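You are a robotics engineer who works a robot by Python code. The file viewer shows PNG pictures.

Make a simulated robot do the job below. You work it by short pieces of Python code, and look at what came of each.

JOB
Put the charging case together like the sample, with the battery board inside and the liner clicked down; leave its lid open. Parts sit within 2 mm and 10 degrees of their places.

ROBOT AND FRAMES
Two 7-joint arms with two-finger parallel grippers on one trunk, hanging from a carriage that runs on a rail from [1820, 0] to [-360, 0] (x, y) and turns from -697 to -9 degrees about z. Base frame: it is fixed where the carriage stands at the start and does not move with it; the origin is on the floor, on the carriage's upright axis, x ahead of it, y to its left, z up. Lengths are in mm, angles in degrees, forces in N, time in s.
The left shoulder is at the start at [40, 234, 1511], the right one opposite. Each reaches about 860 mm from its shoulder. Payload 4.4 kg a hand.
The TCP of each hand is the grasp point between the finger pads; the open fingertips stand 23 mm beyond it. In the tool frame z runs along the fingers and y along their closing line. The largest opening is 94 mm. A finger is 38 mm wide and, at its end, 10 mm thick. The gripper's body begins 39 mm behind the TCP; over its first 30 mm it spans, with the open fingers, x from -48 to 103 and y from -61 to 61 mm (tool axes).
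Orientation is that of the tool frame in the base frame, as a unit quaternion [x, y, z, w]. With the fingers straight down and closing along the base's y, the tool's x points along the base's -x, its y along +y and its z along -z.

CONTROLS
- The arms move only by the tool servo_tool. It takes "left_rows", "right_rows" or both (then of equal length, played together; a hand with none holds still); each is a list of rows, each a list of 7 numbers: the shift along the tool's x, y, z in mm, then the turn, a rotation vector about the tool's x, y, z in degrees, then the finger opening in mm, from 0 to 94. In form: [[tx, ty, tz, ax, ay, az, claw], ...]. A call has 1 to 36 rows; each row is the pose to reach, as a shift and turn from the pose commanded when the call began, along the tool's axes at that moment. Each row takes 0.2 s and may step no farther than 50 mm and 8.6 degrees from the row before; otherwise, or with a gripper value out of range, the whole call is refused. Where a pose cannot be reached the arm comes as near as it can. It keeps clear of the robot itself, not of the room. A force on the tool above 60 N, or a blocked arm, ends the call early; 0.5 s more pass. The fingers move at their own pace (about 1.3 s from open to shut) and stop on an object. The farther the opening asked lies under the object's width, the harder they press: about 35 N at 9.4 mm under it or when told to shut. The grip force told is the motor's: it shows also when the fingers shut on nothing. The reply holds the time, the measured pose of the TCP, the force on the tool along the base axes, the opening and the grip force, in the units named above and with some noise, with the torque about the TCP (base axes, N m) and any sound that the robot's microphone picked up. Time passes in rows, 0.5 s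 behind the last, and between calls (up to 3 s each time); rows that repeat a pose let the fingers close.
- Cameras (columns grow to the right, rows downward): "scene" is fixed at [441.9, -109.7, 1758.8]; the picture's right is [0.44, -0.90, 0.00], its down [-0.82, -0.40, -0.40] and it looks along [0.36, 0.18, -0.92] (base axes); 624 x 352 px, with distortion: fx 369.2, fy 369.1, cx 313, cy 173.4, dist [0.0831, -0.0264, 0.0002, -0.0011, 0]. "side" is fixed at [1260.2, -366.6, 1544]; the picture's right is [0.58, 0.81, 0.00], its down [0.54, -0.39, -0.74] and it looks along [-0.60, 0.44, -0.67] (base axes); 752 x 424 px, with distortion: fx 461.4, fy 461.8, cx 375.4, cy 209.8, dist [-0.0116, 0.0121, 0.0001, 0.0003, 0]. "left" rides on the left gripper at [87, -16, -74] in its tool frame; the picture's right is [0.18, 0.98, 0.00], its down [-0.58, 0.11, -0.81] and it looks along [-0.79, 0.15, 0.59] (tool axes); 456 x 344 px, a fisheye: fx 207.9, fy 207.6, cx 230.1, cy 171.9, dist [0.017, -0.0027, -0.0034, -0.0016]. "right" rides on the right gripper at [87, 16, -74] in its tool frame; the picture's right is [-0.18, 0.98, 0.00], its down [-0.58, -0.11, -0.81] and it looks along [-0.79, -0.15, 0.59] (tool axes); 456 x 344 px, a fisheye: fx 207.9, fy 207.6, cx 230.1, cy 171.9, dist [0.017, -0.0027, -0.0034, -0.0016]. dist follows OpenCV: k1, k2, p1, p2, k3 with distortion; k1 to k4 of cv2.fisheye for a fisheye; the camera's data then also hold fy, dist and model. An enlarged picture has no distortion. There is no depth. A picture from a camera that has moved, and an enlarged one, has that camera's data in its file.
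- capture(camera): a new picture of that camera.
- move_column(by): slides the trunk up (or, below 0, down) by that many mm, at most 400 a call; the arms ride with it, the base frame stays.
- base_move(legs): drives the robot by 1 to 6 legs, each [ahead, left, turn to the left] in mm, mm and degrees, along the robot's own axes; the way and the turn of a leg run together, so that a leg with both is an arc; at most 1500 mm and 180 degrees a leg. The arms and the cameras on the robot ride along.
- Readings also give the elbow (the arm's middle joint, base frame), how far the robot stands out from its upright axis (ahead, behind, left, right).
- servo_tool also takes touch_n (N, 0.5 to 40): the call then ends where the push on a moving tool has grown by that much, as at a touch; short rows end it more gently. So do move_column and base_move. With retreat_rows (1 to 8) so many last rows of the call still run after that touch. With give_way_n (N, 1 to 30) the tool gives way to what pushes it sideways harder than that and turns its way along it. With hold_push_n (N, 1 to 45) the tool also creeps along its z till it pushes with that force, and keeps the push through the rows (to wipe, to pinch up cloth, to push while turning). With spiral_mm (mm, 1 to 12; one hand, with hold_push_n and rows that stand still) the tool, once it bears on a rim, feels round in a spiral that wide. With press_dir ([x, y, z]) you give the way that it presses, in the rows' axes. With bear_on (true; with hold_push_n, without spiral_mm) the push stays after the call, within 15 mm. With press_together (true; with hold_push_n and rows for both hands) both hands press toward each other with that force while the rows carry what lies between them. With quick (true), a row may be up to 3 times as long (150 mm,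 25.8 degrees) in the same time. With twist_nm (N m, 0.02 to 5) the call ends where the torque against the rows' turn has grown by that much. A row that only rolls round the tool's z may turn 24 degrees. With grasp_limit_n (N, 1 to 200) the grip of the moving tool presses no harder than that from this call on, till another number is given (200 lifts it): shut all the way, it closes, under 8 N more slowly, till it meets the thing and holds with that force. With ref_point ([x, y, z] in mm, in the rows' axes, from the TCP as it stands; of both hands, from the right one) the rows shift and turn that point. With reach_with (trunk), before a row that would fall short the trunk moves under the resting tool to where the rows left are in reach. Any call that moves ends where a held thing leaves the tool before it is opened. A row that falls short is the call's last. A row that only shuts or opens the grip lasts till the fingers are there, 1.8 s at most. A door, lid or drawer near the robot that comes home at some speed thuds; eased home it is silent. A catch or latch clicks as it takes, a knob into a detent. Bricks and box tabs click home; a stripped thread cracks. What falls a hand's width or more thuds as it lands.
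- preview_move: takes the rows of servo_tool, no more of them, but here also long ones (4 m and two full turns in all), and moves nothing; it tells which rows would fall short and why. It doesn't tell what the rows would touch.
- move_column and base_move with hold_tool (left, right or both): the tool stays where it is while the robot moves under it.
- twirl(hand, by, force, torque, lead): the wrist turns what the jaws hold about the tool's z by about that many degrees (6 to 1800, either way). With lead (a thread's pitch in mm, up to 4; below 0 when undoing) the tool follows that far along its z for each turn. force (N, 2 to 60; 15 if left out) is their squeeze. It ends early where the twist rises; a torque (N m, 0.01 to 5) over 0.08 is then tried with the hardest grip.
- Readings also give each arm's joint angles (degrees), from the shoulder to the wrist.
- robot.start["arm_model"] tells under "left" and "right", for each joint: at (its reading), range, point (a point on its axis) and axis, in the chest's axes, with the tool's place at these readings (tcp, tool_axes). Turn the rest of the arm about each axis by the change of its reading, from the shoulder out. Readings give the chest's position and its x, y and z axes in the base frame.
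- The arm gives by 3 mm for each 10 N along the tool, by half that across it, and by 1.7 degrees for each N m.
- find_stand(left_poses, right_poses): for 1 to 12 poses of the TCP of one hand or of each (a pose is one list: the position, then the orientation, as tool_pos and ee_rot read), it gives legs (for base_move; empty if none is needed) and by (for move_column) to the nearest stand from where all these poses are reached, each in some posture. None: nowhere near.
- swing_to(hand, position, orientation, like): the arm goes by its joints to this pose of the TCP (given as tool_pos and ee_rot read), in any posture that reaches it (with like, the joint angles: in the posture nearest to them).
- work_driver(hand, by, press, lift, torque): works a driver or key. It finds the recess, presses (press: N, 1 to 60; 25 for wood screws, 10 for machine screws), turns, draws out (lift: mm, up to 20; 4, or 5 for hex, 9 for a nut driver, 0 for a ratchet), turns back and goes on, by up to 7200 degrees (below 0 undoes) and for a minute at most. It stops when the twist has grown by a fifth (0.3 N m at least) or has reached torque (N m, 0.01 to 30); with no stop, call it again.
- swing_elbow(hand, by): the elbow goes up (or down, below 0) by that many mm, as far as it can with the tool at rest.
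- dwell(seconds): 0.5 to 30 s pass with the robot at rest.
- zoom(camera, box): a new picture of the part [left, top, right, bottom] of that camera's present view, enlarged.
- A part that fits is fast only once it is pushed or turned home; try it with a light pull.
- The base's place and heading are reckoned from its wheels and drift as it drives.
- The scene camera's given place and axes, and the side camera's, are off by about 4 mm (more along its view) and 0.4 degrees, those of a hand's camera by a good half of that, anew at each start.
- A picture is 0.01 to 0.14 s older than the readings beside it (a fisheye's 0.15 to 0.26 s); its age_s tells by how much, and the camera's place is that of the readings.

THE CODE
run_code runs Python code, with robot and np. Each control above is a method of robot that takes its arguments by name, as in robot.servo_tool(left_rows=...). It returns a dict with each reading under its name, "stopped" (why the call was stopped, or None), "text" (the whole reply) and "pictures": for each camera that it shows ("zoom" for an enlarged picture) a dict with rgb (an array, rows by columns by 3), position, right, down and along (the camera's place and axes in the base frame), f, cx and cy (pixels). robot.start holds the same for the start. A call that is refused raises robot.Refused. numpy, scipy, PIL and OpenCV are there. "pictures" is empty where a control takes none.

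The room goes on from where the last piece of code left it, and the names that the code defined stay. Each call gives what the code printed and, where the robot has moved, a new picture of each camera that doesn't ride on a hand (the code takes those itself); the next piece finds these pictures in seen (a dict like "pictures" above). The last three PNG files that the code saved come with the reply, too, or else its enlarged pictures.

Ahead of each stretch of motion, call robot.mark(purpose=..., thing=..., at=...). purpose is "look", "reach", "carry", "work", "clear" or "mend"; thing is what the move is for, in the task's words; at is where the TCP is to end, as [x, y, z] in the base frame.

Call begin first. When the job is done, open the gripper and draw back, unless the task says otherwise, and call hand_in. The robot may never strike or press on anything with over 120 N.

Request:
begin()

```text
The code runs in /workdir/runs/start0.
t: 0.0
left_tool_pos: [470.2, 221.2, 1140.7]
left_ee_rot: [0.0, 1.0, -0.001, 0.0]
left_ft_force: [0.4, 0.0, -1.1]
left_torque: [-0.01, 0.01, 0.02]
left_width: 93.8
left_grasp_force: 0.2
left_joint angles: [21.4, 21.3, -23.3, 104.8, 30.0, -114.6, 29.6]
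left_elbow: [194.4, 355.4, 1194.4]
right_tool_pos: [581.1, -218.8, 1111.7]
right_ee_rot: [-0.001, 1.0, 0.0, -0.001]
right_ft_force: [0.1, 0.7, 0.3]
right_torque: [-0.01, -0.01, 0.0]
right_width: 93.8
right_grasp_force: 0.2
right_joint angles: [39.5, 21.6, -38.2, 75.8, 38.5, -98.0, 28.1]
right_elbow: [284.4, -353.7, 1251.8]
trunk travel left (down, up): [-648.0, 122.0]
robot x, y, heading: [-4.0, 3.0, 0.2]
stands out: [634.0, 94.0, 434.0, 437.0]
chest position: [1.0, 0.1, 1510.5]
chest axes: [[1.0, 0.0, 0.0], [0.0, 1.0, 0.0], [0.0, 0.0, 1.0]]
at 0 s; pictures: scene, side
```

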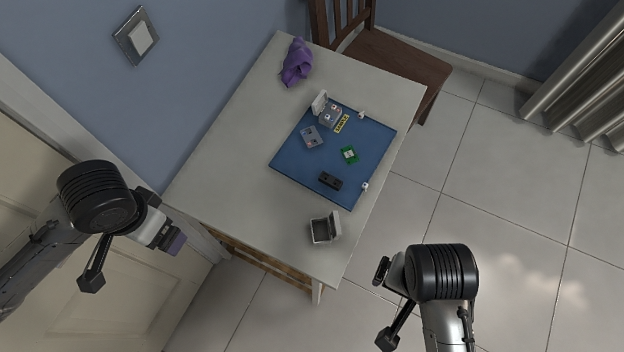

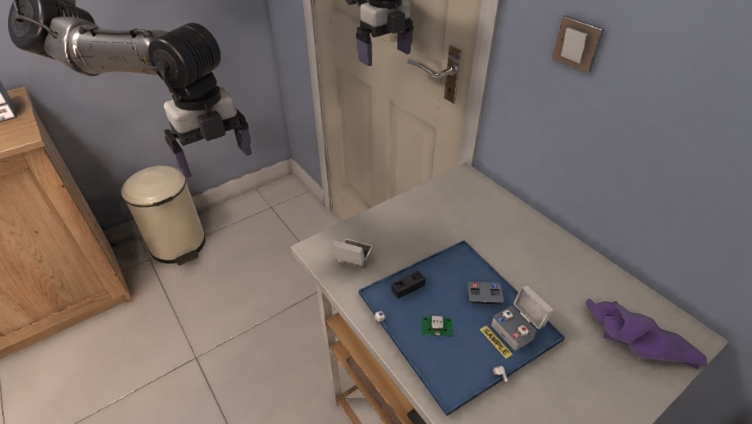

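```python
from PIL import Image
import cv2
print(robot.start.keys())
def save(p,name):
    Image.fromarray(p['rgb']).save(name)
r=robot.zoom(camera='side',box=[460,265,570,365]); save(r['pictures']['zoom'],'a.png'); 
print({k:v for k,v in r['pictures']['zoom'].items() if k!='rgb'}, r['pictures']['zoom']['rgb'].shape)
r=robot.zoom(camera='side',box=[320,225,440,305]); save(r['pictures']['zoom'],'b.png')
r=robot.zoom(camera='scene',box=[290,85,380,175]); save(r['pictures']['zoom'],'c.png')
print(r['text'])
```

```text
dict_keys(['stopped', 'text', 't', 'left_tool_pos', 'left_ee_rot', 'left_ft_force', 'left_torque', 'left_width', 'left_grasp_force', 'left_joint angles', 'left_elbow', 'right_tool_pos', 'right_ee_rot', 'right_ft_force', 'right_torque', 'right_width', 'right_grasp_force', 'right_joint angles', 'right_elbow', 'trunk travel left (down, up)', 'robot x, y, heading', 'stands out', 'chest position', 'chest axes', 'pictures', 'arm_model'])
{'position': array([1260.2, -366.6, 1544. ]), 'right': array([0.5845, 0.8114, 0.    ]), 'down': array([ 0.5415, -0.3901, -0.7448]), 'along': array([-0.6043,  0.4353, -0.6673]), 'f': 1936.9, 'cx': -210.9, 'cy': -231.6, 'age_s': 0.101} (421, 752, 3)
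3.91 times; it has an f, cx and cy of its own
at 0 s; pictures: a.png, b.png, c.png
```

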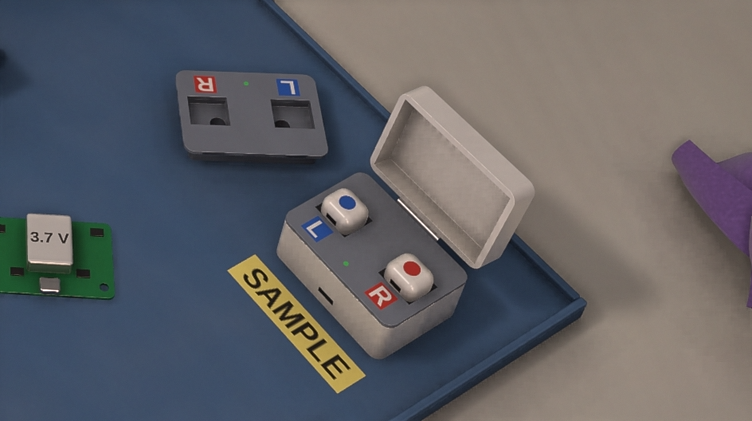

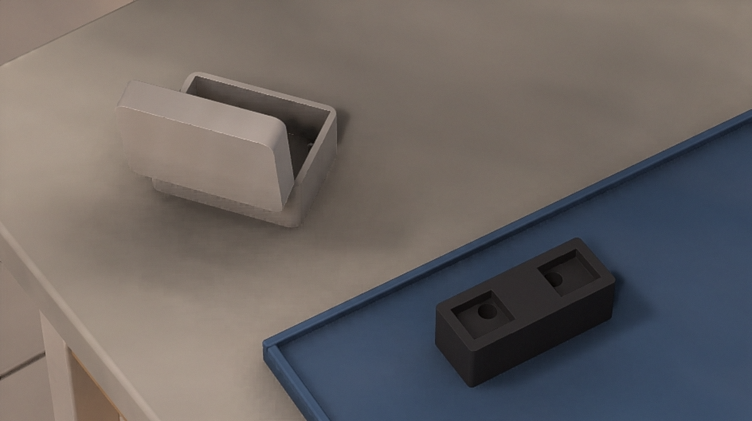

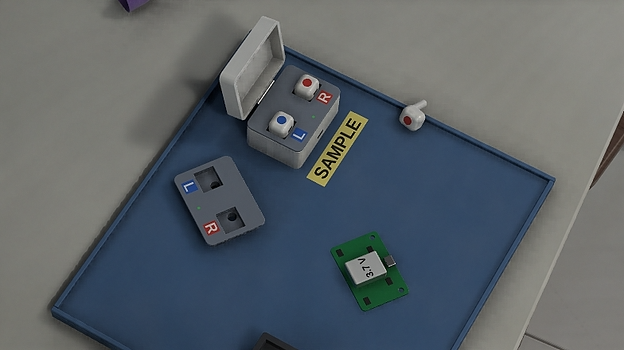

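```python
Z={}
def zoom(cam,cx,cy,w,name=None):
    h=w*(424/752 if cam=='side' else 352/624 if cam=='scene' else 344/456)
    r=robot.zoom(camera=cam,box=[cx-w/2,cy-h/2,cx+w/2,cy+h/2]); p=r['pictures']['zoom']
    if name: Z[name]=p
    return p
def montage(names,fn,cols=2):
    ims=[Z[n]['rgb'] for n in names]
    H=max(i.shape[0] for i in ims);W=max(i.shape[1] for i in ims)
    rows=(len(ims)+cols-1)//cols
    M=np.zeros((rows*H,cols*W,3),np.uint8)
    for k,i in enumerate(ims):
        M[(k//cols)*H:(k//cols)*H+i.shape[0],(k%cols)*W:(k%cols)*W+i.shape[1]]=i
    Image.fromarray(M).save(fn)
zoom('side',380,317,60,'sd_budL');zoom('side',501,373,60,'sd_budR');zoom('scene',365,186,50,'sc_budL');zoom('scene',361,114,50,'sc_budR')
montage(['sd_budL','sd_budR','sc_budL','sc_budR'],'a.png')
zoom('side',352,252,80,'sd_case');zoom('side',437,326,70,'sd_board');zoom('scene',325,228,70,'sc_case');zoom('scene',349,155,60,'sc_board')
montage(['sd_case','sd_board','sc_case','sc_board'],'b.png')
zoom('side',485,292,70,'sd_liner');zoom('side',408,284,70,'sd_blk');zoom('scene',311,137,60,'sc_liner');zoom('scene',330,181,60,'sc_blk')
montage(['sd_liner','sd_blk','sc_liner','sc_blk'],'c.png')
```

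```text
at 0 s; pictures: a.png, b.png, c.png
```

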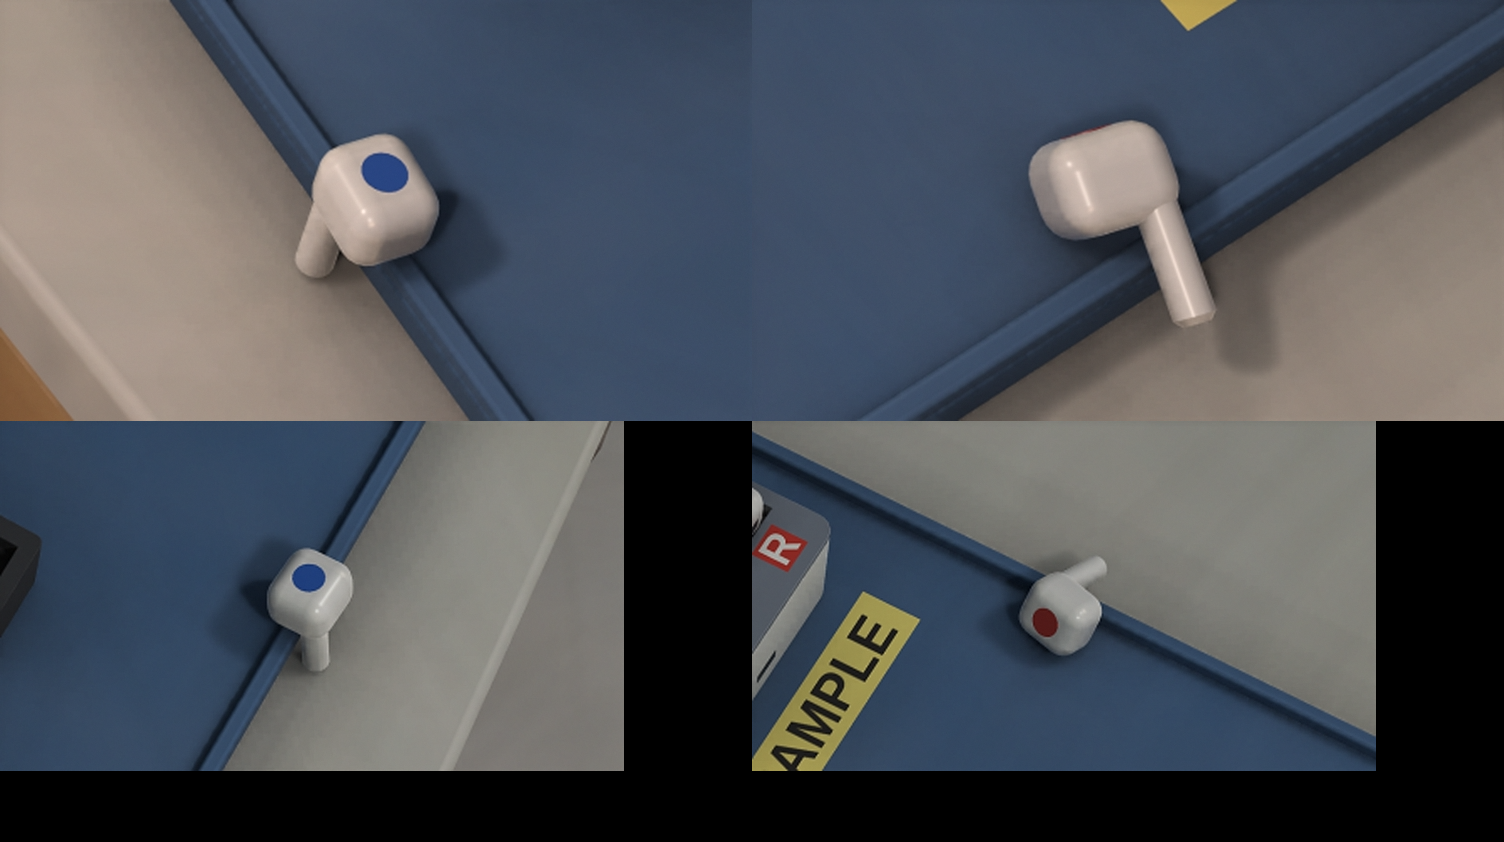

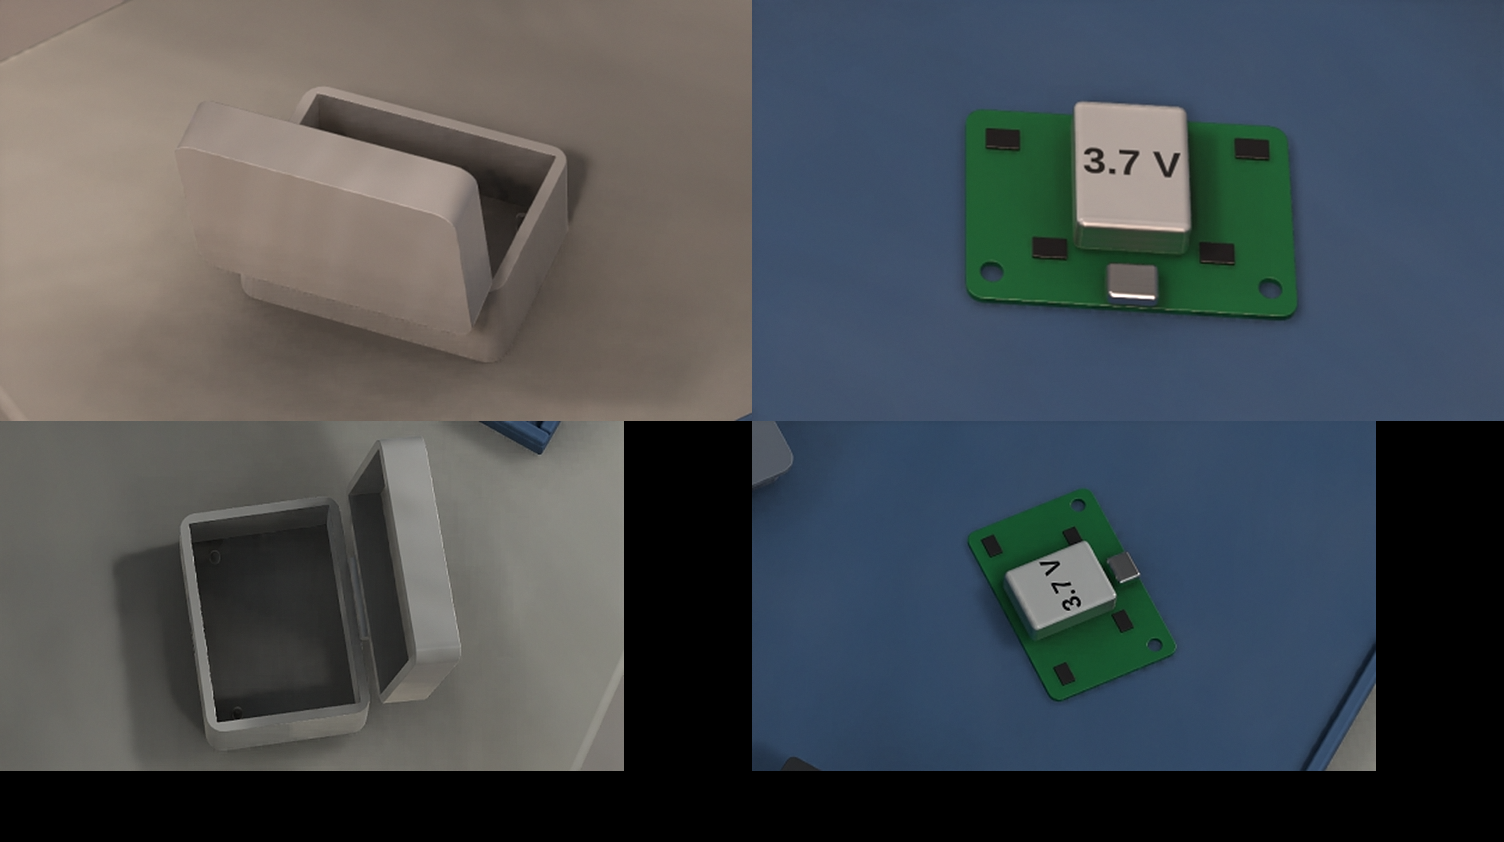

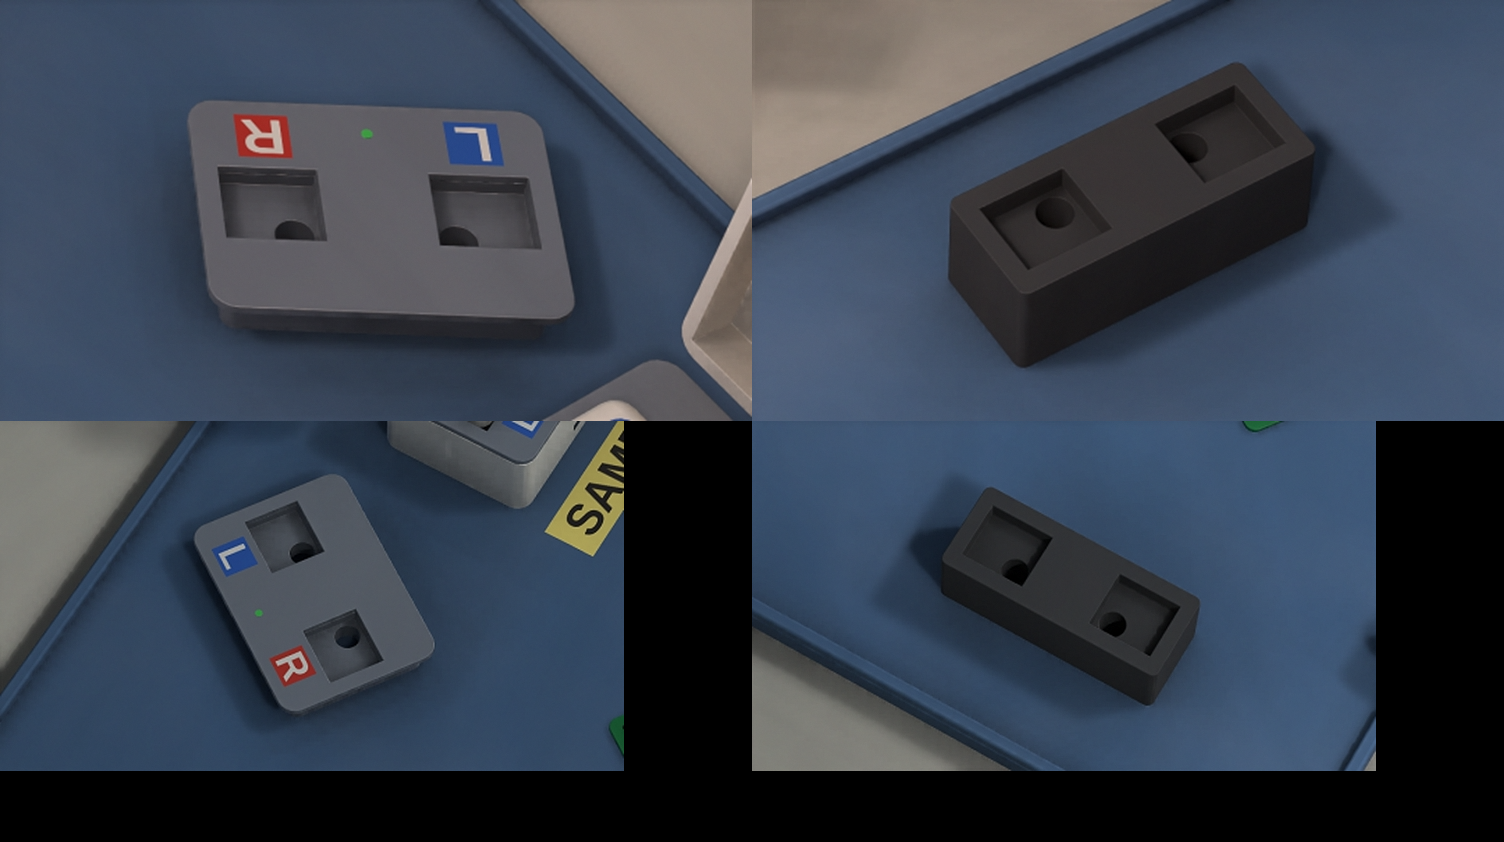

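```python
np.set_printoptions(precision=2,suppress=True,linewidth=150)
def ray(p,u,v):
    d=np.array(p['along'])+np.array(p['right'])*(u-p['cx'])/p['f']+np.array(p['down'])*(v-p['cy'])/p['f']
    return np.array(p['position'],float),d/np.linalg.norm(d)
def proj(p,X):
    X=np.atleast_2d(X)-np.array(p['position'])
    z=X@np.array(p['along'])
    return np.stack([p['cx']+p['f']*(X@np.array(p['right']))/z,p['cy']+p['f']*(X@np.array(p['down']))/z],1)
def tri(*obs):
    A=np.zeros((3,3));b=np.zeros(3);R=[]
    for n,u,v in obs:
        o,d=ray(Z[n],u,v);M=np.eye(3)-np.outer(d,d);A+=M;b+=M@o;R.append((o,M))
    X=np.linalg.solve(A,b)
    return X,np.array([np.linalg.norm(M@(X-o)) for o,M in R])
def onz(n,u,v,z):
    o,d=ray(Z[n],u,v);return o+d*(z-o[2])/d[2]
pts={
'budL dot':[('sd_budL',385,172),('sc_budL',309,577-421)],
'budL tip':[('sd_budL',314,266),('sc_budL',315,665-421)],
'budR tip':[('sd_budR',1195-752,318),('sc_budR',1102-752,565-421)],
'hole1':[('sd_board',991-752,271),('sc_board',1154-752,644-421)],
'hole2':[('sd_board',1270-752,288),('sc_board',1078-752,504-421)],
'chip1':[('sd_board',1003-752,138),('sc_board',1064-752,673-421)],
'chip2':[('sd_board',1252-752,148),('sc_board',992-752,545-421)],
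'usb':[('sd_board',1132-752,280),('sc_board',1124-752,566-421)],
'bat':[('sd_board',1132-752,163),('sc_board',1061-752,584-421)],
'led':[('sd_liner',367,133),('sc_liner',259,613-421)],
'L':[('sd_liner',473,144),('sc_liner',234,557-421)],
'R':[('sd_liner',263,136),('sc_liner',292,666-421)],
'blk1':[('sd_blk',981-752,210),('sc_blk',1150-752,656-421)],
'blk2':[('sd_blk',1287-752,143),('sc_blk',994-752,505-421)],
'case in1':[('sd_case',556,156),('sc_case',190,522-421)],
'case in2':[('sd_case',320,95),('sc_case',217,721-421)],
}
for k,o in pts.items(): print(k,*tri(*o))
zoom('side',520,320,110,'sd_smp');zoom('scene',330,110,70,'sc_smp')
zoom('side',514,325,55,'sd_smp2');zoom('scene',332,113,40,'sc_smp2')
montage(['sd_smp','sd_smp2','sc_smp','sc_smp2'],'a.png')
print(robot.start['arm_model'])
```

```text
budL dot [846.36 -64.63 819.91] [7.22 7.22]
budL tip [838.69 -72.72 793.3 ] [7.54 7.54]
budR tip [1073.22   31.24  805.97] [8.33 8.33]
hole1 [915.98 -15.86 803.34] [7.45 7.45]
hole2 [947.06  20.77 803.62] [7.7 7.7]
chip1 [896.63   3.02 804.22] [7.64 7.64]
chip2 [924.28  37.19 804.46] [7.82 7.82]
usb [933.12   1.01 806.56] [7.63 7.63]
bat [917.66  13.92 812.  ] [7.72 7.72]
led [908.09 146.08 813.79] [8.2 8.2]
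L [921.41 160.55 813.42] [8.17 8.17]
R [897.01 130.22 813.44] [8.02 8.02]
blk1 [807.15  -2.82 823.79] [7.39 7.39]
blk2 [828.53  52.76 824.38] [7.66 7.66]
case in1 [692.88  22.88 819.13] [7.15 7.15]
case in2 [643.08 -10.1  818.04] [7.12 7.12]
{'left': {'at': [21.36, 21.3, -23.28, 104.76, 30.0, -114.55, 29.57], 'range': [[-66.0, 170.0], [-23.0, 147.0], [-147.0, 147.0], [2.0, 144.0], [-164.0, 164.0], [-115.0, 115.0], [-172.0, 172.0]], 'point': [[40.0, 161.4, 0.0], [40.0, 234.3, 0.0], [78.1, 275.2, -97.5], [195.5, 358.9, -318.7], [295.4, 320.2, -300.0], [470.5, 220.9, -208.1], [470.5, 220.9, -263.1]], 'axis': [[0.0, -1.0, 0.0], [0.9313, 0.0, 0.3642], [-0.3393, -0.3632, 0.8677], [-0.2466, -0.8558, -0.4547], [-0.7914, 0.4486, -0.4153], [-0.4933, -0.8699, 0.0003], [0.0004, 0.0001, 1.0]], 'slides': [False, False, False, False, False, False, False], 'tcp': [470.5, 220.9, -370.1], 'tool_axes': [[-1.0, -0.0003, 0.0004], [-0.0003, 1.0, -0.0001], [-0.0004, -0.0001, -1.0]]}, 'right': {'at': [39.53, 21.6, -38.17, 75.77, 38.48, -97.97, 28.09], 'range': [[-66.0, 170.0], [-23.0, 147.0], [-147.0, 147.0], [2.0, 144.0], [-164.0, 164.0], [-115.0, 115.0], [-172.0, 172.0]], 'point': [[40.0, -161.4, 0.0], [40.0, -234.4, 0.0], [106.5, -275.7, -80.5], [285.1, -354.2, -258.4], [388.3, -321.2, -268.2], [581.6, -218.0, -237.5], [581.6, -218.0, -292.5]], 'axis': [[0.0, -1.0, 0.0], [-0.7713, 0.0, -0.6365], [0.5918, -0.3681, -0.7171], [0.2924, -0.731, 0.6166], [0.8736, 0.4665, 0.1387], [0.471, -0.8822, 0.0005], [0.0002, -0.0005, -1.0]], 'slides': [False, False, False, False, False, False, False], 'tcp': [581.7, -218.1, -399.5], 'tool_axes': [[-1.0, -0.0001, -0.0002], [-0.0001, 1.0, -0.0005], [0.0002, -0.0005, -1.0]]}}
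at 0 s; pictures: a.png
```

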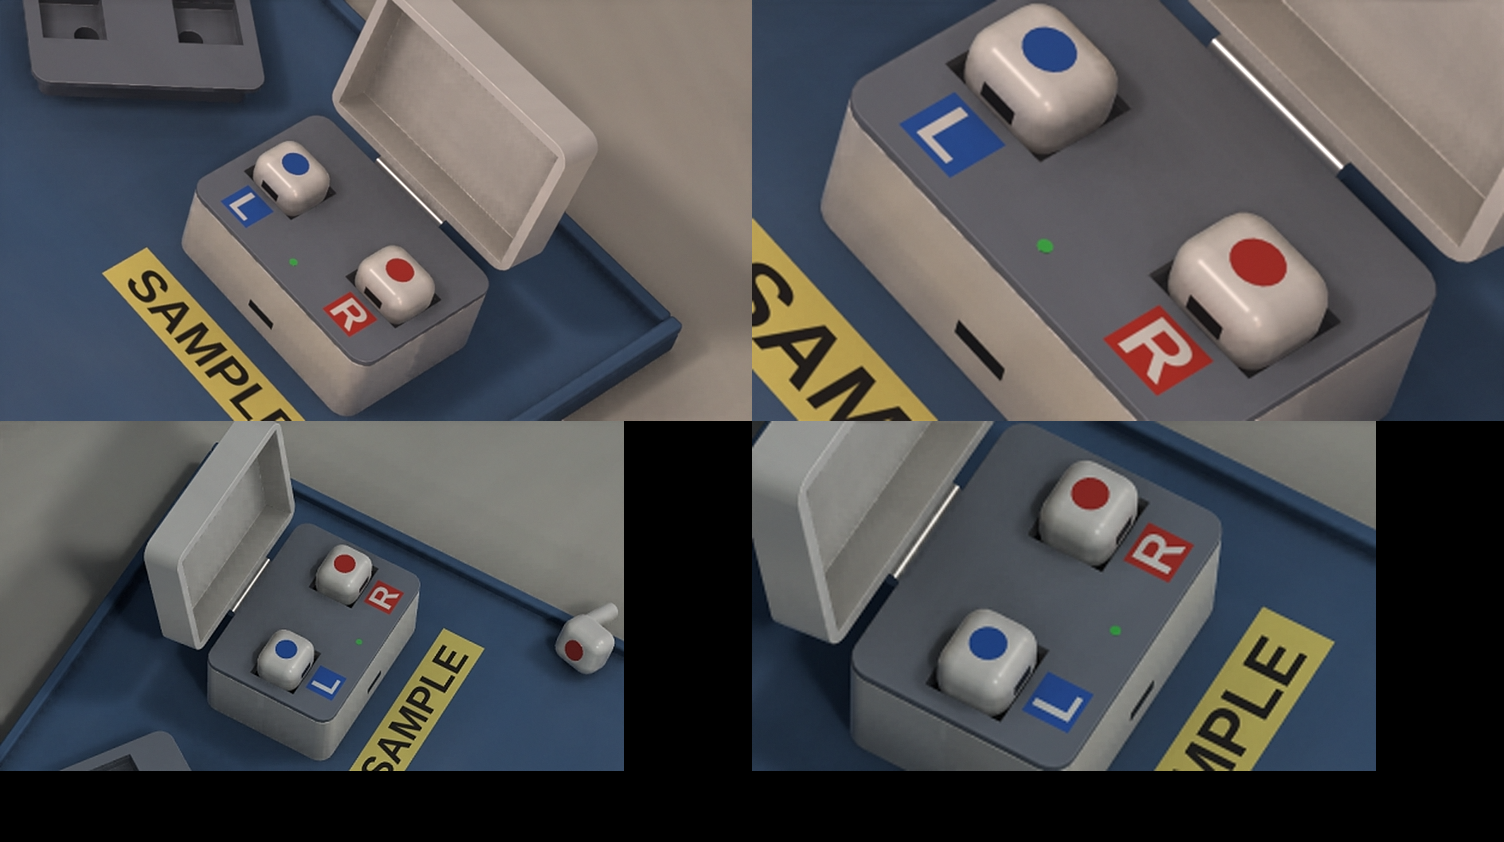

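```python
for c in ['left','right']:
    r=robot.capture(camera=c); Z[c+'0']=r['pictures'][c]; print({k:v for k,v in r['pictures'][c].items() if k!='rgb'})
montage(['left0','right0'],'a.png')
zoom('side',208,135,150,'sd_gr');zoom('side',385,35,120,'sd_gl');zoom('scene',390,275,100,'sc_gr');zoom('scene',165,235,100,'sc_gl')
montage(['sd_gr','sd_gl','sc_gr','sc_gl'],'b.png')
```

```text
{'position': array([ 383.9,  203.7, 1214.9]), 'right': array([-0.18,  0.98,  0.  ]), 'down': array([0.58, 0.11, 0.81]), 'along': array([ 0.79,  0.15, -0.59]), 'f': 207.9, 'cx': 230.1, 'cy': 171.9, 'fy': 207.6, 'dist': array([ 0.02, -0.  , -0.  , -0.  ]), 'model': 'fisheye', 'age_s': 0.217}
{'position': array([ 496.2, -200.6, 1184.9]), 'right': array([ 0.18,  0.98, -0.  ]), 'down': array([ 0.58, -0.11,  0.81]), 'along': array([ 0.79, -0.15, -0.59]), 'f': 207.9, 'cx': 230.1, 'cy': 171.9, 'fy': 207.6, 'dist': array([ 0.02, -0.  , -0.  , -0.  ]), 'model': 'fisheye', 'age_s': 0.194}
at 0 s; pictures: a.png, b.png
```

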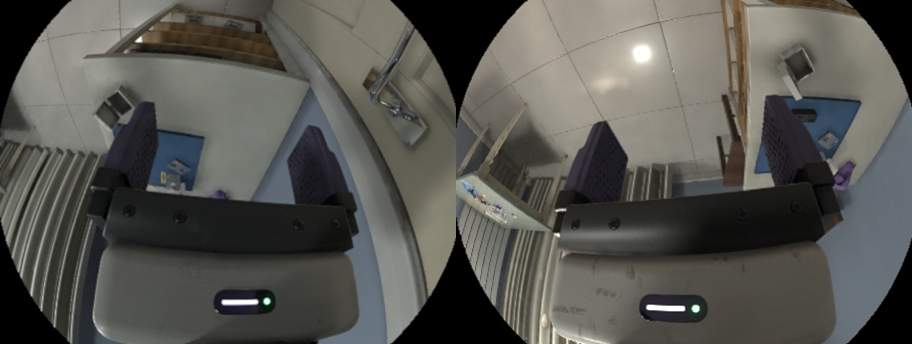

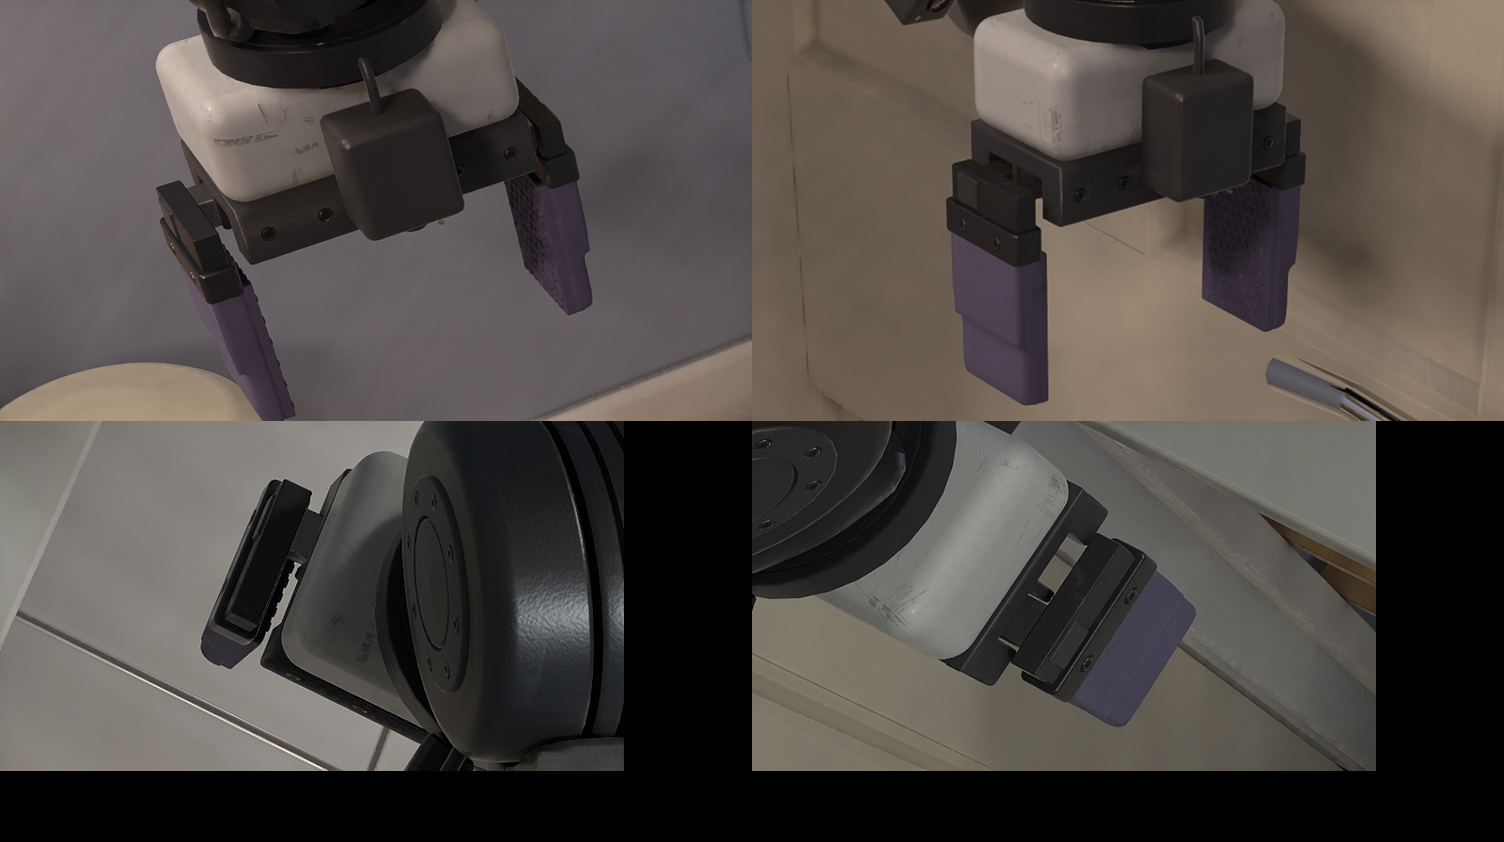

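```python
np.set_printoptions(precision=4,suppress=True,linewidth=150)
for c in ['left','right']:
  for i in range(3):
    r=robot.capture(camera=c); p=r['pictures'][c]; print(p['position'],p['right'],p['down'],p['along'])
print(r.keys(), r['text'])
zoom('right',830-456,140,76,'r0_liner');zoom('right',797-456,75,76,'r0_case');zoom('left',178,168,76,'l0_liner');zoom('left',115,105,76,'l0_case')
montage(['r0_liner','r0_case','l0_liner','l0_case'],'a.png')
for n in ['r0_liner','r0_case']: print({k:v for k,v in Z[n].items() if k!='rgb'},Z[n]['rgb'].shape)
```

```text
[ 383.9  203.7 1214.9] [-0.1838  0.983   0.002 ] [0.5816 0.1071 0.8064] [ 0.7924  0.1493 -0.5914]
[ 383.9  203.7 1214.9] [-0.1838  0.983   0.002 ] [0.5816 0.1071 0.8064] [ 0.7924  0.1493 -0.5914]
[ 383.9  203.7 1214.9] [-0.1838  0.983   0.002 ] [0.5816 0.1071 0.8064] [ 0.7924  0.1493 -0.5914]
[ 496.2 -200.6 1184.9] [ 0.184   0.9829 -0.0016] [ 0.5819 -0.1076  0.8061] [ 0.7922 -0.1493 -0.5918]
[ 496.2 -200.6 1184.9] [ 0.184   0.9829 -0.0016] [ 0.5819 -0.1076  0.8061] [ 0.7922 -0.1493 -0.5918]
[ 496.2 -200.6 1184.9] [ 0.184   0.9829 -0.0016] [ 0.5819 -0.1076  0.8061] [ 0.7922 -0.1493 -0.5918]
dict_keys(['stopped', 'text', 'taken', 'pictures']) taken
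{'position': array([ 496.2, -200.6, 1184.9]), 'right': array([ 0.184 ,  0.9829, -0.0016]), 'down': array([ 0.5819, -0.1076,  0.8061]), 'along': array([ 0.7922, -0.1493, -0.5918]), 'f': 677.3, 'cx': -376.8, 'cy': 372.5, 'age_s': 0.194} (456, 456, 3)
{'position': array([ 496.2, -200.6, 1184.9]), 'right': array([ 0.184 ,  0.9829, -0.0016]), 'down': array([ 0.5819, -0.1076,  0.8061]), 'along': array([ 0.7922, -0.1493, -0.5918]), 'f': 709.5, 'cx': -268.7, 'cy': 659.7, 'age_s': 0.194} (456, 456, 3)
at 0 s; pictures: a.png
```

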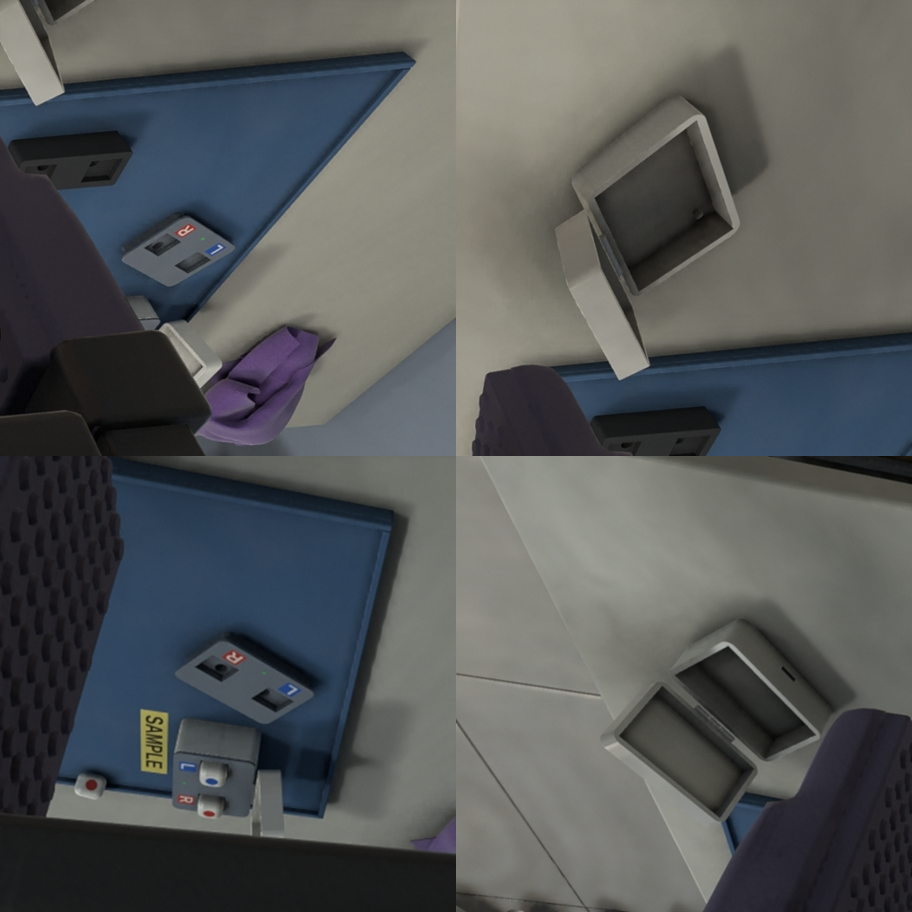

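```python
for n,(x,y) in dict(A=(465,242),B=(360,291),C=(447,413),D=(563,337),T1=(467,165),T2=(293,247)).items(): zoom('side',x,min(y,405),64,'sd_'+n)
for n,(x,y) in dict(A=(269,166),B=(350,211),C=(398,131),D=(322,97),T1=(163,198),T2=(337,290)).items(): zoom('scene',x,y,54,'sc_'+n)
montage(['sd_'+n for n in ['A','B','C','D','T1','T2']],'a.png')
montage(['sc_'+n for n in ['A','B','C','D','T1','T2']],'b.png')
zoom('right',145,160,130,'r0_f1');zoom('right',330,140,130,'r0_f2');zoom('left',135,145,130,'l0_f1');zoom('left',315,160,130,'l0_f2')
montage(['r0_f1','r0_f2','l0_f1','l0_f2'],'c.png')
```

```text
at 0 s; pictures: a.png, b.png, c.png
```

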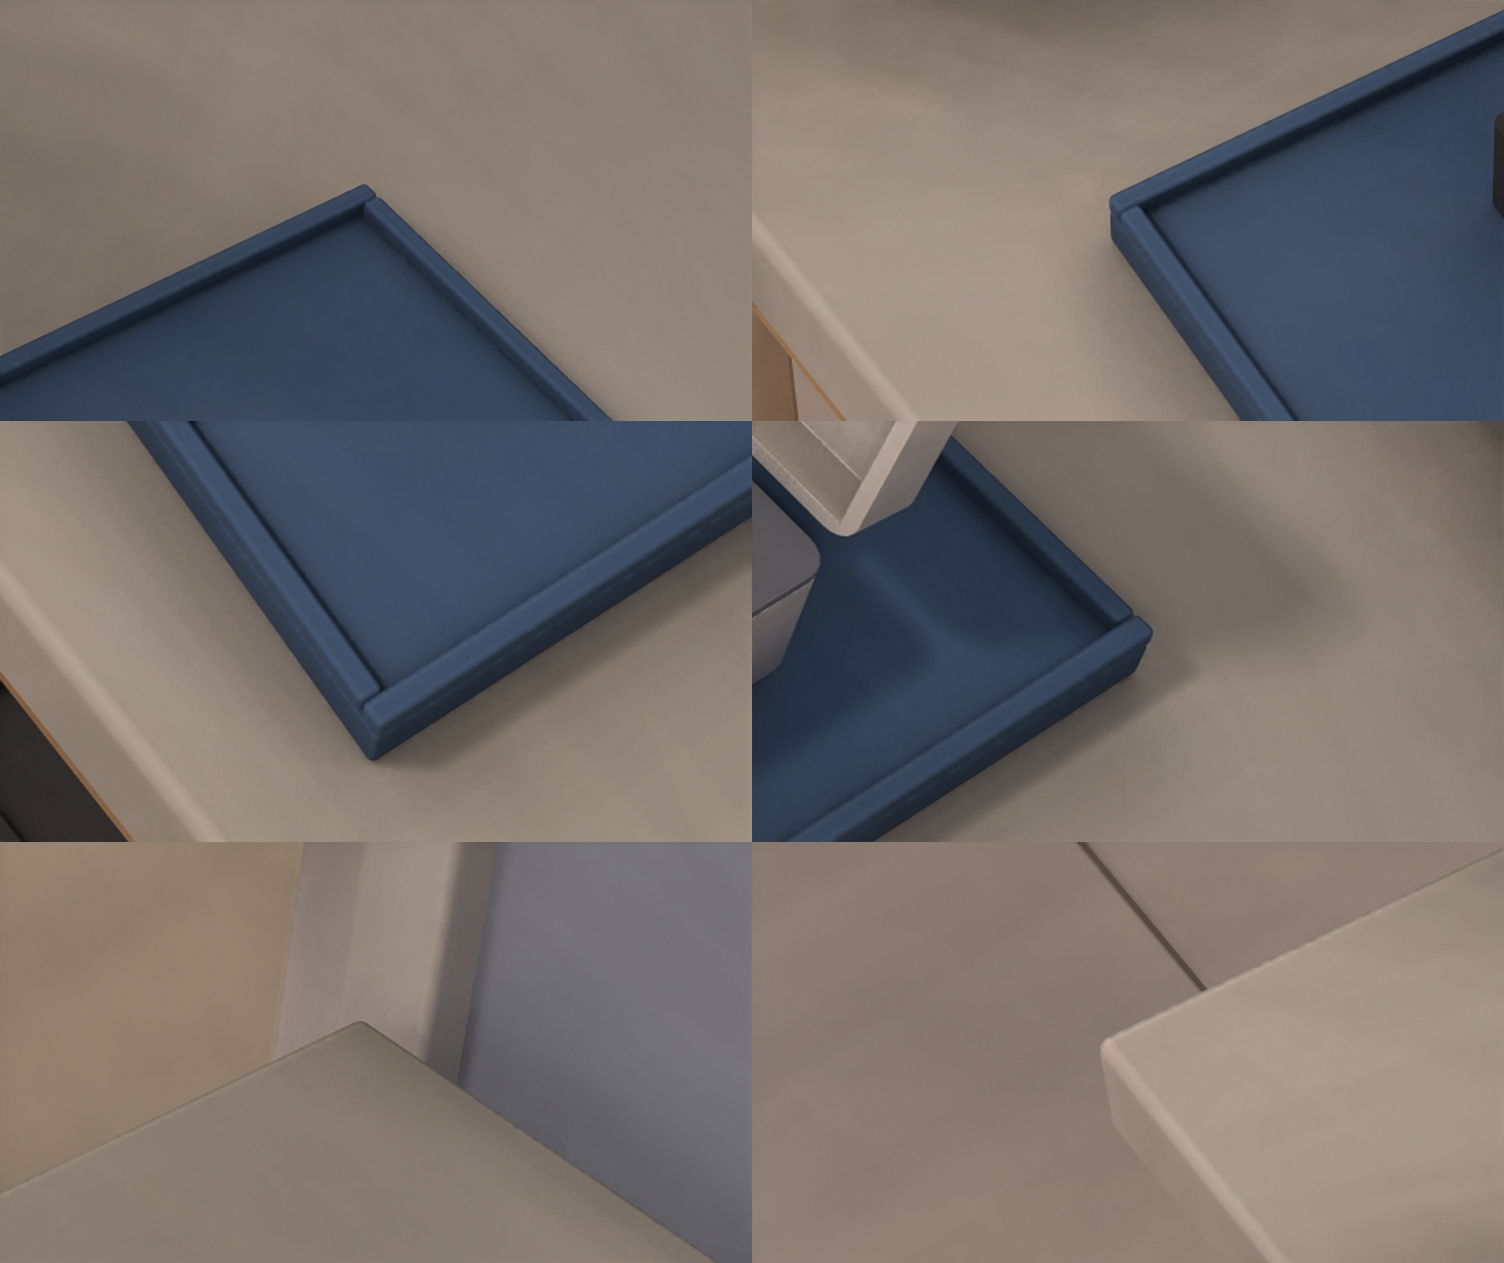

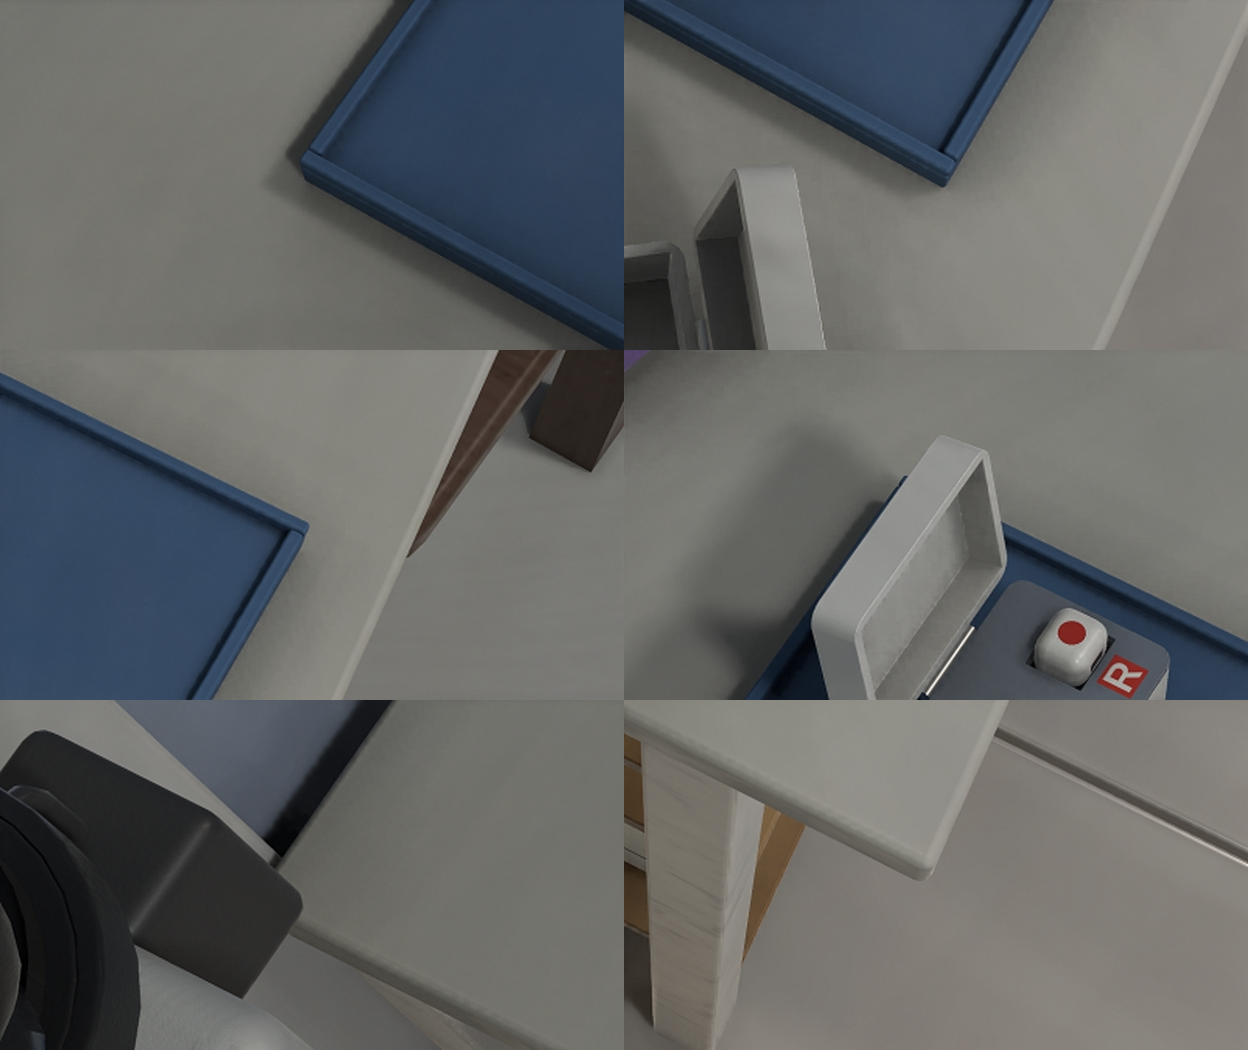

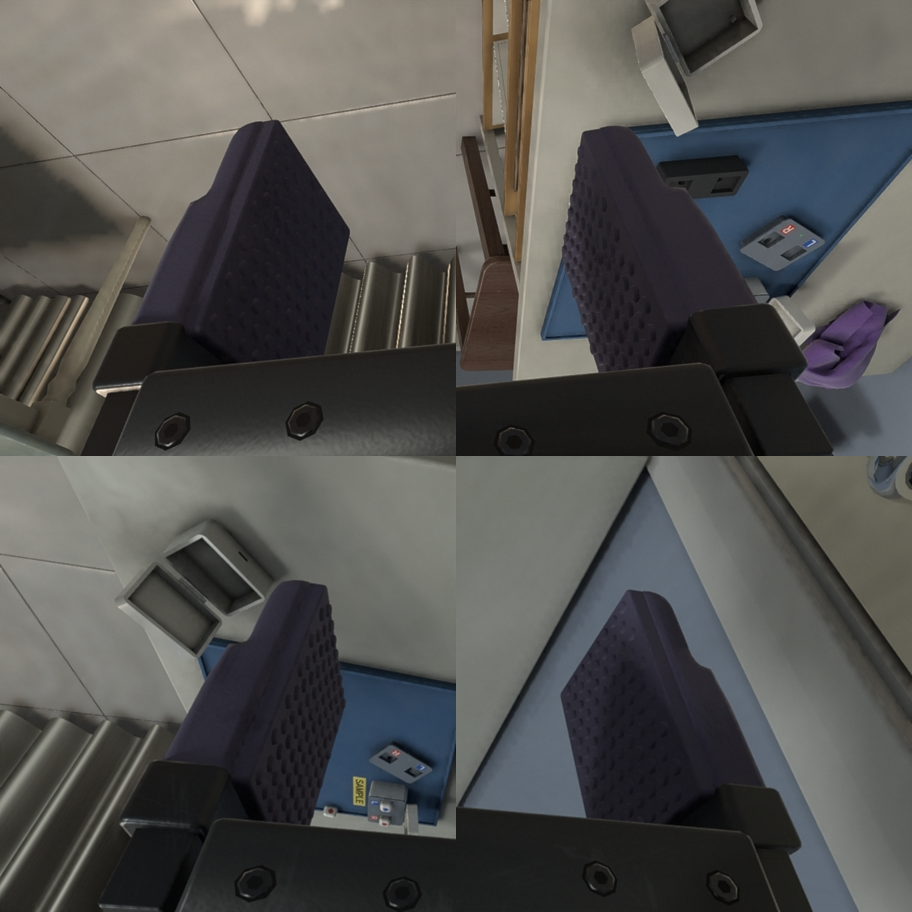

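```python
from scipy.spatial.transform import Rotation as Rot
from scipy.optimize import least_squares
np.set_printoptions(precision=2,suppress=True,linewidth=160)
def camof(n):
    return {'sd':'side','sc':'scene'}.get(n[:2]) or {'r':'right','l':'left'}[n[0]]
CAMS=['side','scene','left','right']
COR={c:np.zeros(6) for c in CAMS}
def campose(n,cor=None):
    p=Z[n]; c=(cor or COR)[camof(n)]
    R=np.stack([p['right'],p['down'],p['along']],1)
    U,_,V=np.linalg.svd(R);R=U@V
    return np.array(p['position'])+R@c[:3], R@Rot.from_rotvec(np.radians(c[3:])).as_matrix()
def P(n,X,cor=None):
    o,R=campose(n,cor);p=Z[n];Y=(np.atleast_2d(X)-o)@R
    return np.stack([p['cx']+p['f']*Y[:,0]/Y[:,2],p['cy']+p['f']*Y[:,1]/Y[:,2]],1)
def rayn(n,u,v):
    o,R=campose(n);p=Z[n];d=R@np.array([(u-p['cx'])/p['f'],(v-p['cy'])/p['f'],1]);return o,d/np.linalg.norm(d)
def tri(*obs):
    A=np.zeros((3,3));b=np.zeros(3);R=[]
    for n,u,v in obs:
        o,d=rayn(n,u,v);M=np.eye(3)-np.outer(d,d);A+=M;b+=M@o;R.append((o,M))
    X=np.linalg.solve(A,b)
    return X,np.array([np.linalg.norm(M@(X-o)) for o,M in R])
def onz(n,u,v,z):
    o,d=rayn(n,u,v);return o+d*(z-o[2])/d[2]
for k in ['budL tip','budR tip']: pts.pop(k,None)
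pts['led']+= [('r0_liner',203,239),('l0_liner',264,673-456)]
pts['L']+= [('r0_liner',218,249),('l0_liner',290,689.5-456)]
pts['R']+= [('r0_liner',185,231),('l0_liner',233,657-456)]
pts['case in1']+=[('r0_case',733-456,227),('l0_case',813-456,735-456)]
pts['case in2']+=[('r0_case',698-456,119),('l0_case',727-456,645-456)]
pts['mA']=[('sd_A',365,192),('sc_A',310,158),('r0_liner',408,65),('l0_liner',387,531-456)]
pts['mB']=[('sd_B',1120-752,200),('sc_B',948-624,162)]
pts['mC']=[('sd_C',379,709-421),('sc_C',301,526-350)]
pts['mD']=[('sd_D',1138-752,629-421),('l0_liner',322,815-456)]
pts['T2']=[('sd_T2',1110-752,1045-842),('sc_T2',928-624,866-700)]
pts['sled']=[('sd_smp2',1045-752,246),('sc_smp2',1115-752,630-421),('l0_liner',184,784-456)]
pts['sLdot']=[('sd_smp2',1049-752,49),('sc_smp2',988-752,643-421),('l0_liner',212,782-456)]
pts['sRdot']=[('sd_smp2',1258-752,262),('sc_smp2',1090-752,493-421),('l0_liner',209,814-456)]
pts['budR dot']=[('sc_budR',1045-752,622-421),('l0_liner',92,785-456)]
S=robot.start
T0={h:(np.array(S[h+'_tool_pos']),Rot.from_quat(S[h+'_ee_rot']).as_matrix()) for h in ['left','right']}
# finger tip inner corners: (hand, sx, sy, pic,u,v)
fobs=[('right',1,-1,'r0_f1',277,121),('right',-1,-1,'r0_f1',350,231),('right',1,1,'r0_f2',583-456,131),('right',-1,1,'r0_f2',562-456,256),
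('left',1,-1,'l0_f1',326,586-456),('left',-1,-1,'l0_f1',345,707-456),('left',1,1,'l0_f2',630-456,590-456),('left',-1,1,'l0_f2',560-456,693-456),
('left',1,1,'sd_gl',1202-752,299),('left',-1,1,'sd_gl',1267-752,332),('left',-1,-1,'sd_gl',1049-752,402),('right',-1,1,'sd_gr',569,316)]
keys=list(pts)
def unpack(x):
    cor={c:x[6*i:6*i+6] for i,c in enumerate(CAMS)}
    return cor,x[24:27],x[27:].reshape(-1,3)
def res(x):
    cor,g,X=unpack(x);r=[]
    for c in CAMS:
        r+=list(cor[c]/(np.array([4,4,8,.4,.4,.4]) if c in('side','scene') else np.array([2,2,3,.25,.25,.25])))
    for k,Xk in zip(keys,X):
        for n,u,v in pts[k]:
            r+=list((P(n,Xk,cor)[0]-[u,v])/(1.5 if n[0]=='s' else 1))
    for h,sx,sy,n,u,v in fobs:
        t,R=T0[h]; r+=list((P(n,t+R@np.array([sx*g[0],sy*g[1],g[2]]),cor)[0]-[u,v])/3)
    r+=[(g[1]-47)/.5,(g[2]-23)/.5]
    zs=[X[keys.index(k),2] for k in ['mA','mB','mC','mD']]; r+=list((np.array(zs)-np.mean(zs))/.3)
    return np.array(r)
x0=np.r_[np.zeros(24),17,47,23,np.array([tri(*pts[k])[0] for k in keys]).ravel()]
s=least_squares(res,x0,loss='soft_l1');cor,g,X=unpack(s.x);COR.update(cor)
print(cor,g,s.cost)
for k in keys: print(k,*tri(*pts[k]))
print(s.fun[-30:])
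```

```text
{'side': array([-1.36, -2.25, -2.4 , -0.01, -0.34,  0.16]), 'scene': array([-2.69,  2.66, -7.86,  0.57, -0.15,  0.04]), 'left': array([ 1.73, -2.47, -3.16, -0.14, -0.3 ,  0.18]), 'right': array([-3.5 , -0.19,  0.4 , -0.12,  0.1 ,  0.43])} [18.48 47.41 22.98] 19.999490031087475
budL dot [845.93 -64.56 825.82] [0.01 0.01]
hole1 [915.53 -15.7  809.59] [0.14 0.14]
hole2 [946.55  21.   809.92] [0.08 0.08]
chip1 [896.1    3.2  810.32] [0.01 0.01]
chip2 [923.69  37.45 810.6 ] [0.01 0.01]
usb [932.64   1.2  812.83] [0.03 0.03]
bat [917.12  14.14 818.11] [0.07 0.07]
led [907.2  146.7  819.56] [0.05 0.1  0.06 0.11]
L [920.25 161.4  819.56] [0.56 0.31 0.91 0.11]
R [896.14 130.4  819.42] [0.11 0.32 0.22 0.38]
blk1 [806.46  -2.66 829.4 ] [0.03 0.03]
blk2 [827.72  53.04 829.98] [0.07 0.07]
case in1 [691.65  22.77 824.24] [0.09 0.56 0.6  0.39]
case in2 [642.07  -9.99 823.35] [0.28 0.03 0.29 0.07]
mA [789.26 205.8  812.24] [0.25 0.41 0.99 1.05]
mB [766.87 -59.62 812.07] [0.21 0.21]
mC [1052.15  -82.9   811.71] [0.07 0.07]
mD [1073.81  183.3   810.54] [0.17 0.17]
T2 [ 565.66 -108.1   797.02] [0.25 0.25]
sled [1009.     99.52  834.86] [0.08 0.13 0.09]
sLdot [990.88 118.24 842.69] [0.05 0.14 0.14]
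sRdot [1029.86  114.92  842.75] [0.13 0.1  0.18]
budR dot [1047.61   36.51  818.64] [0.06 0.06]
[ 0.02 -0.32  0.01  0.06 -0.27 -0.13 -0.   -0.2  -0.01  0.18 -0.06 -0.   -0.11 -0.41  0.54  0.43  0.29  0.06 -0.44  0.32  0.55 -0.52 -0.86 -0.16  0.82 -0.05
  0.56  0.21 -0.07 -0.69]
at 0 s; pictures: none, as the robot has not moved
```

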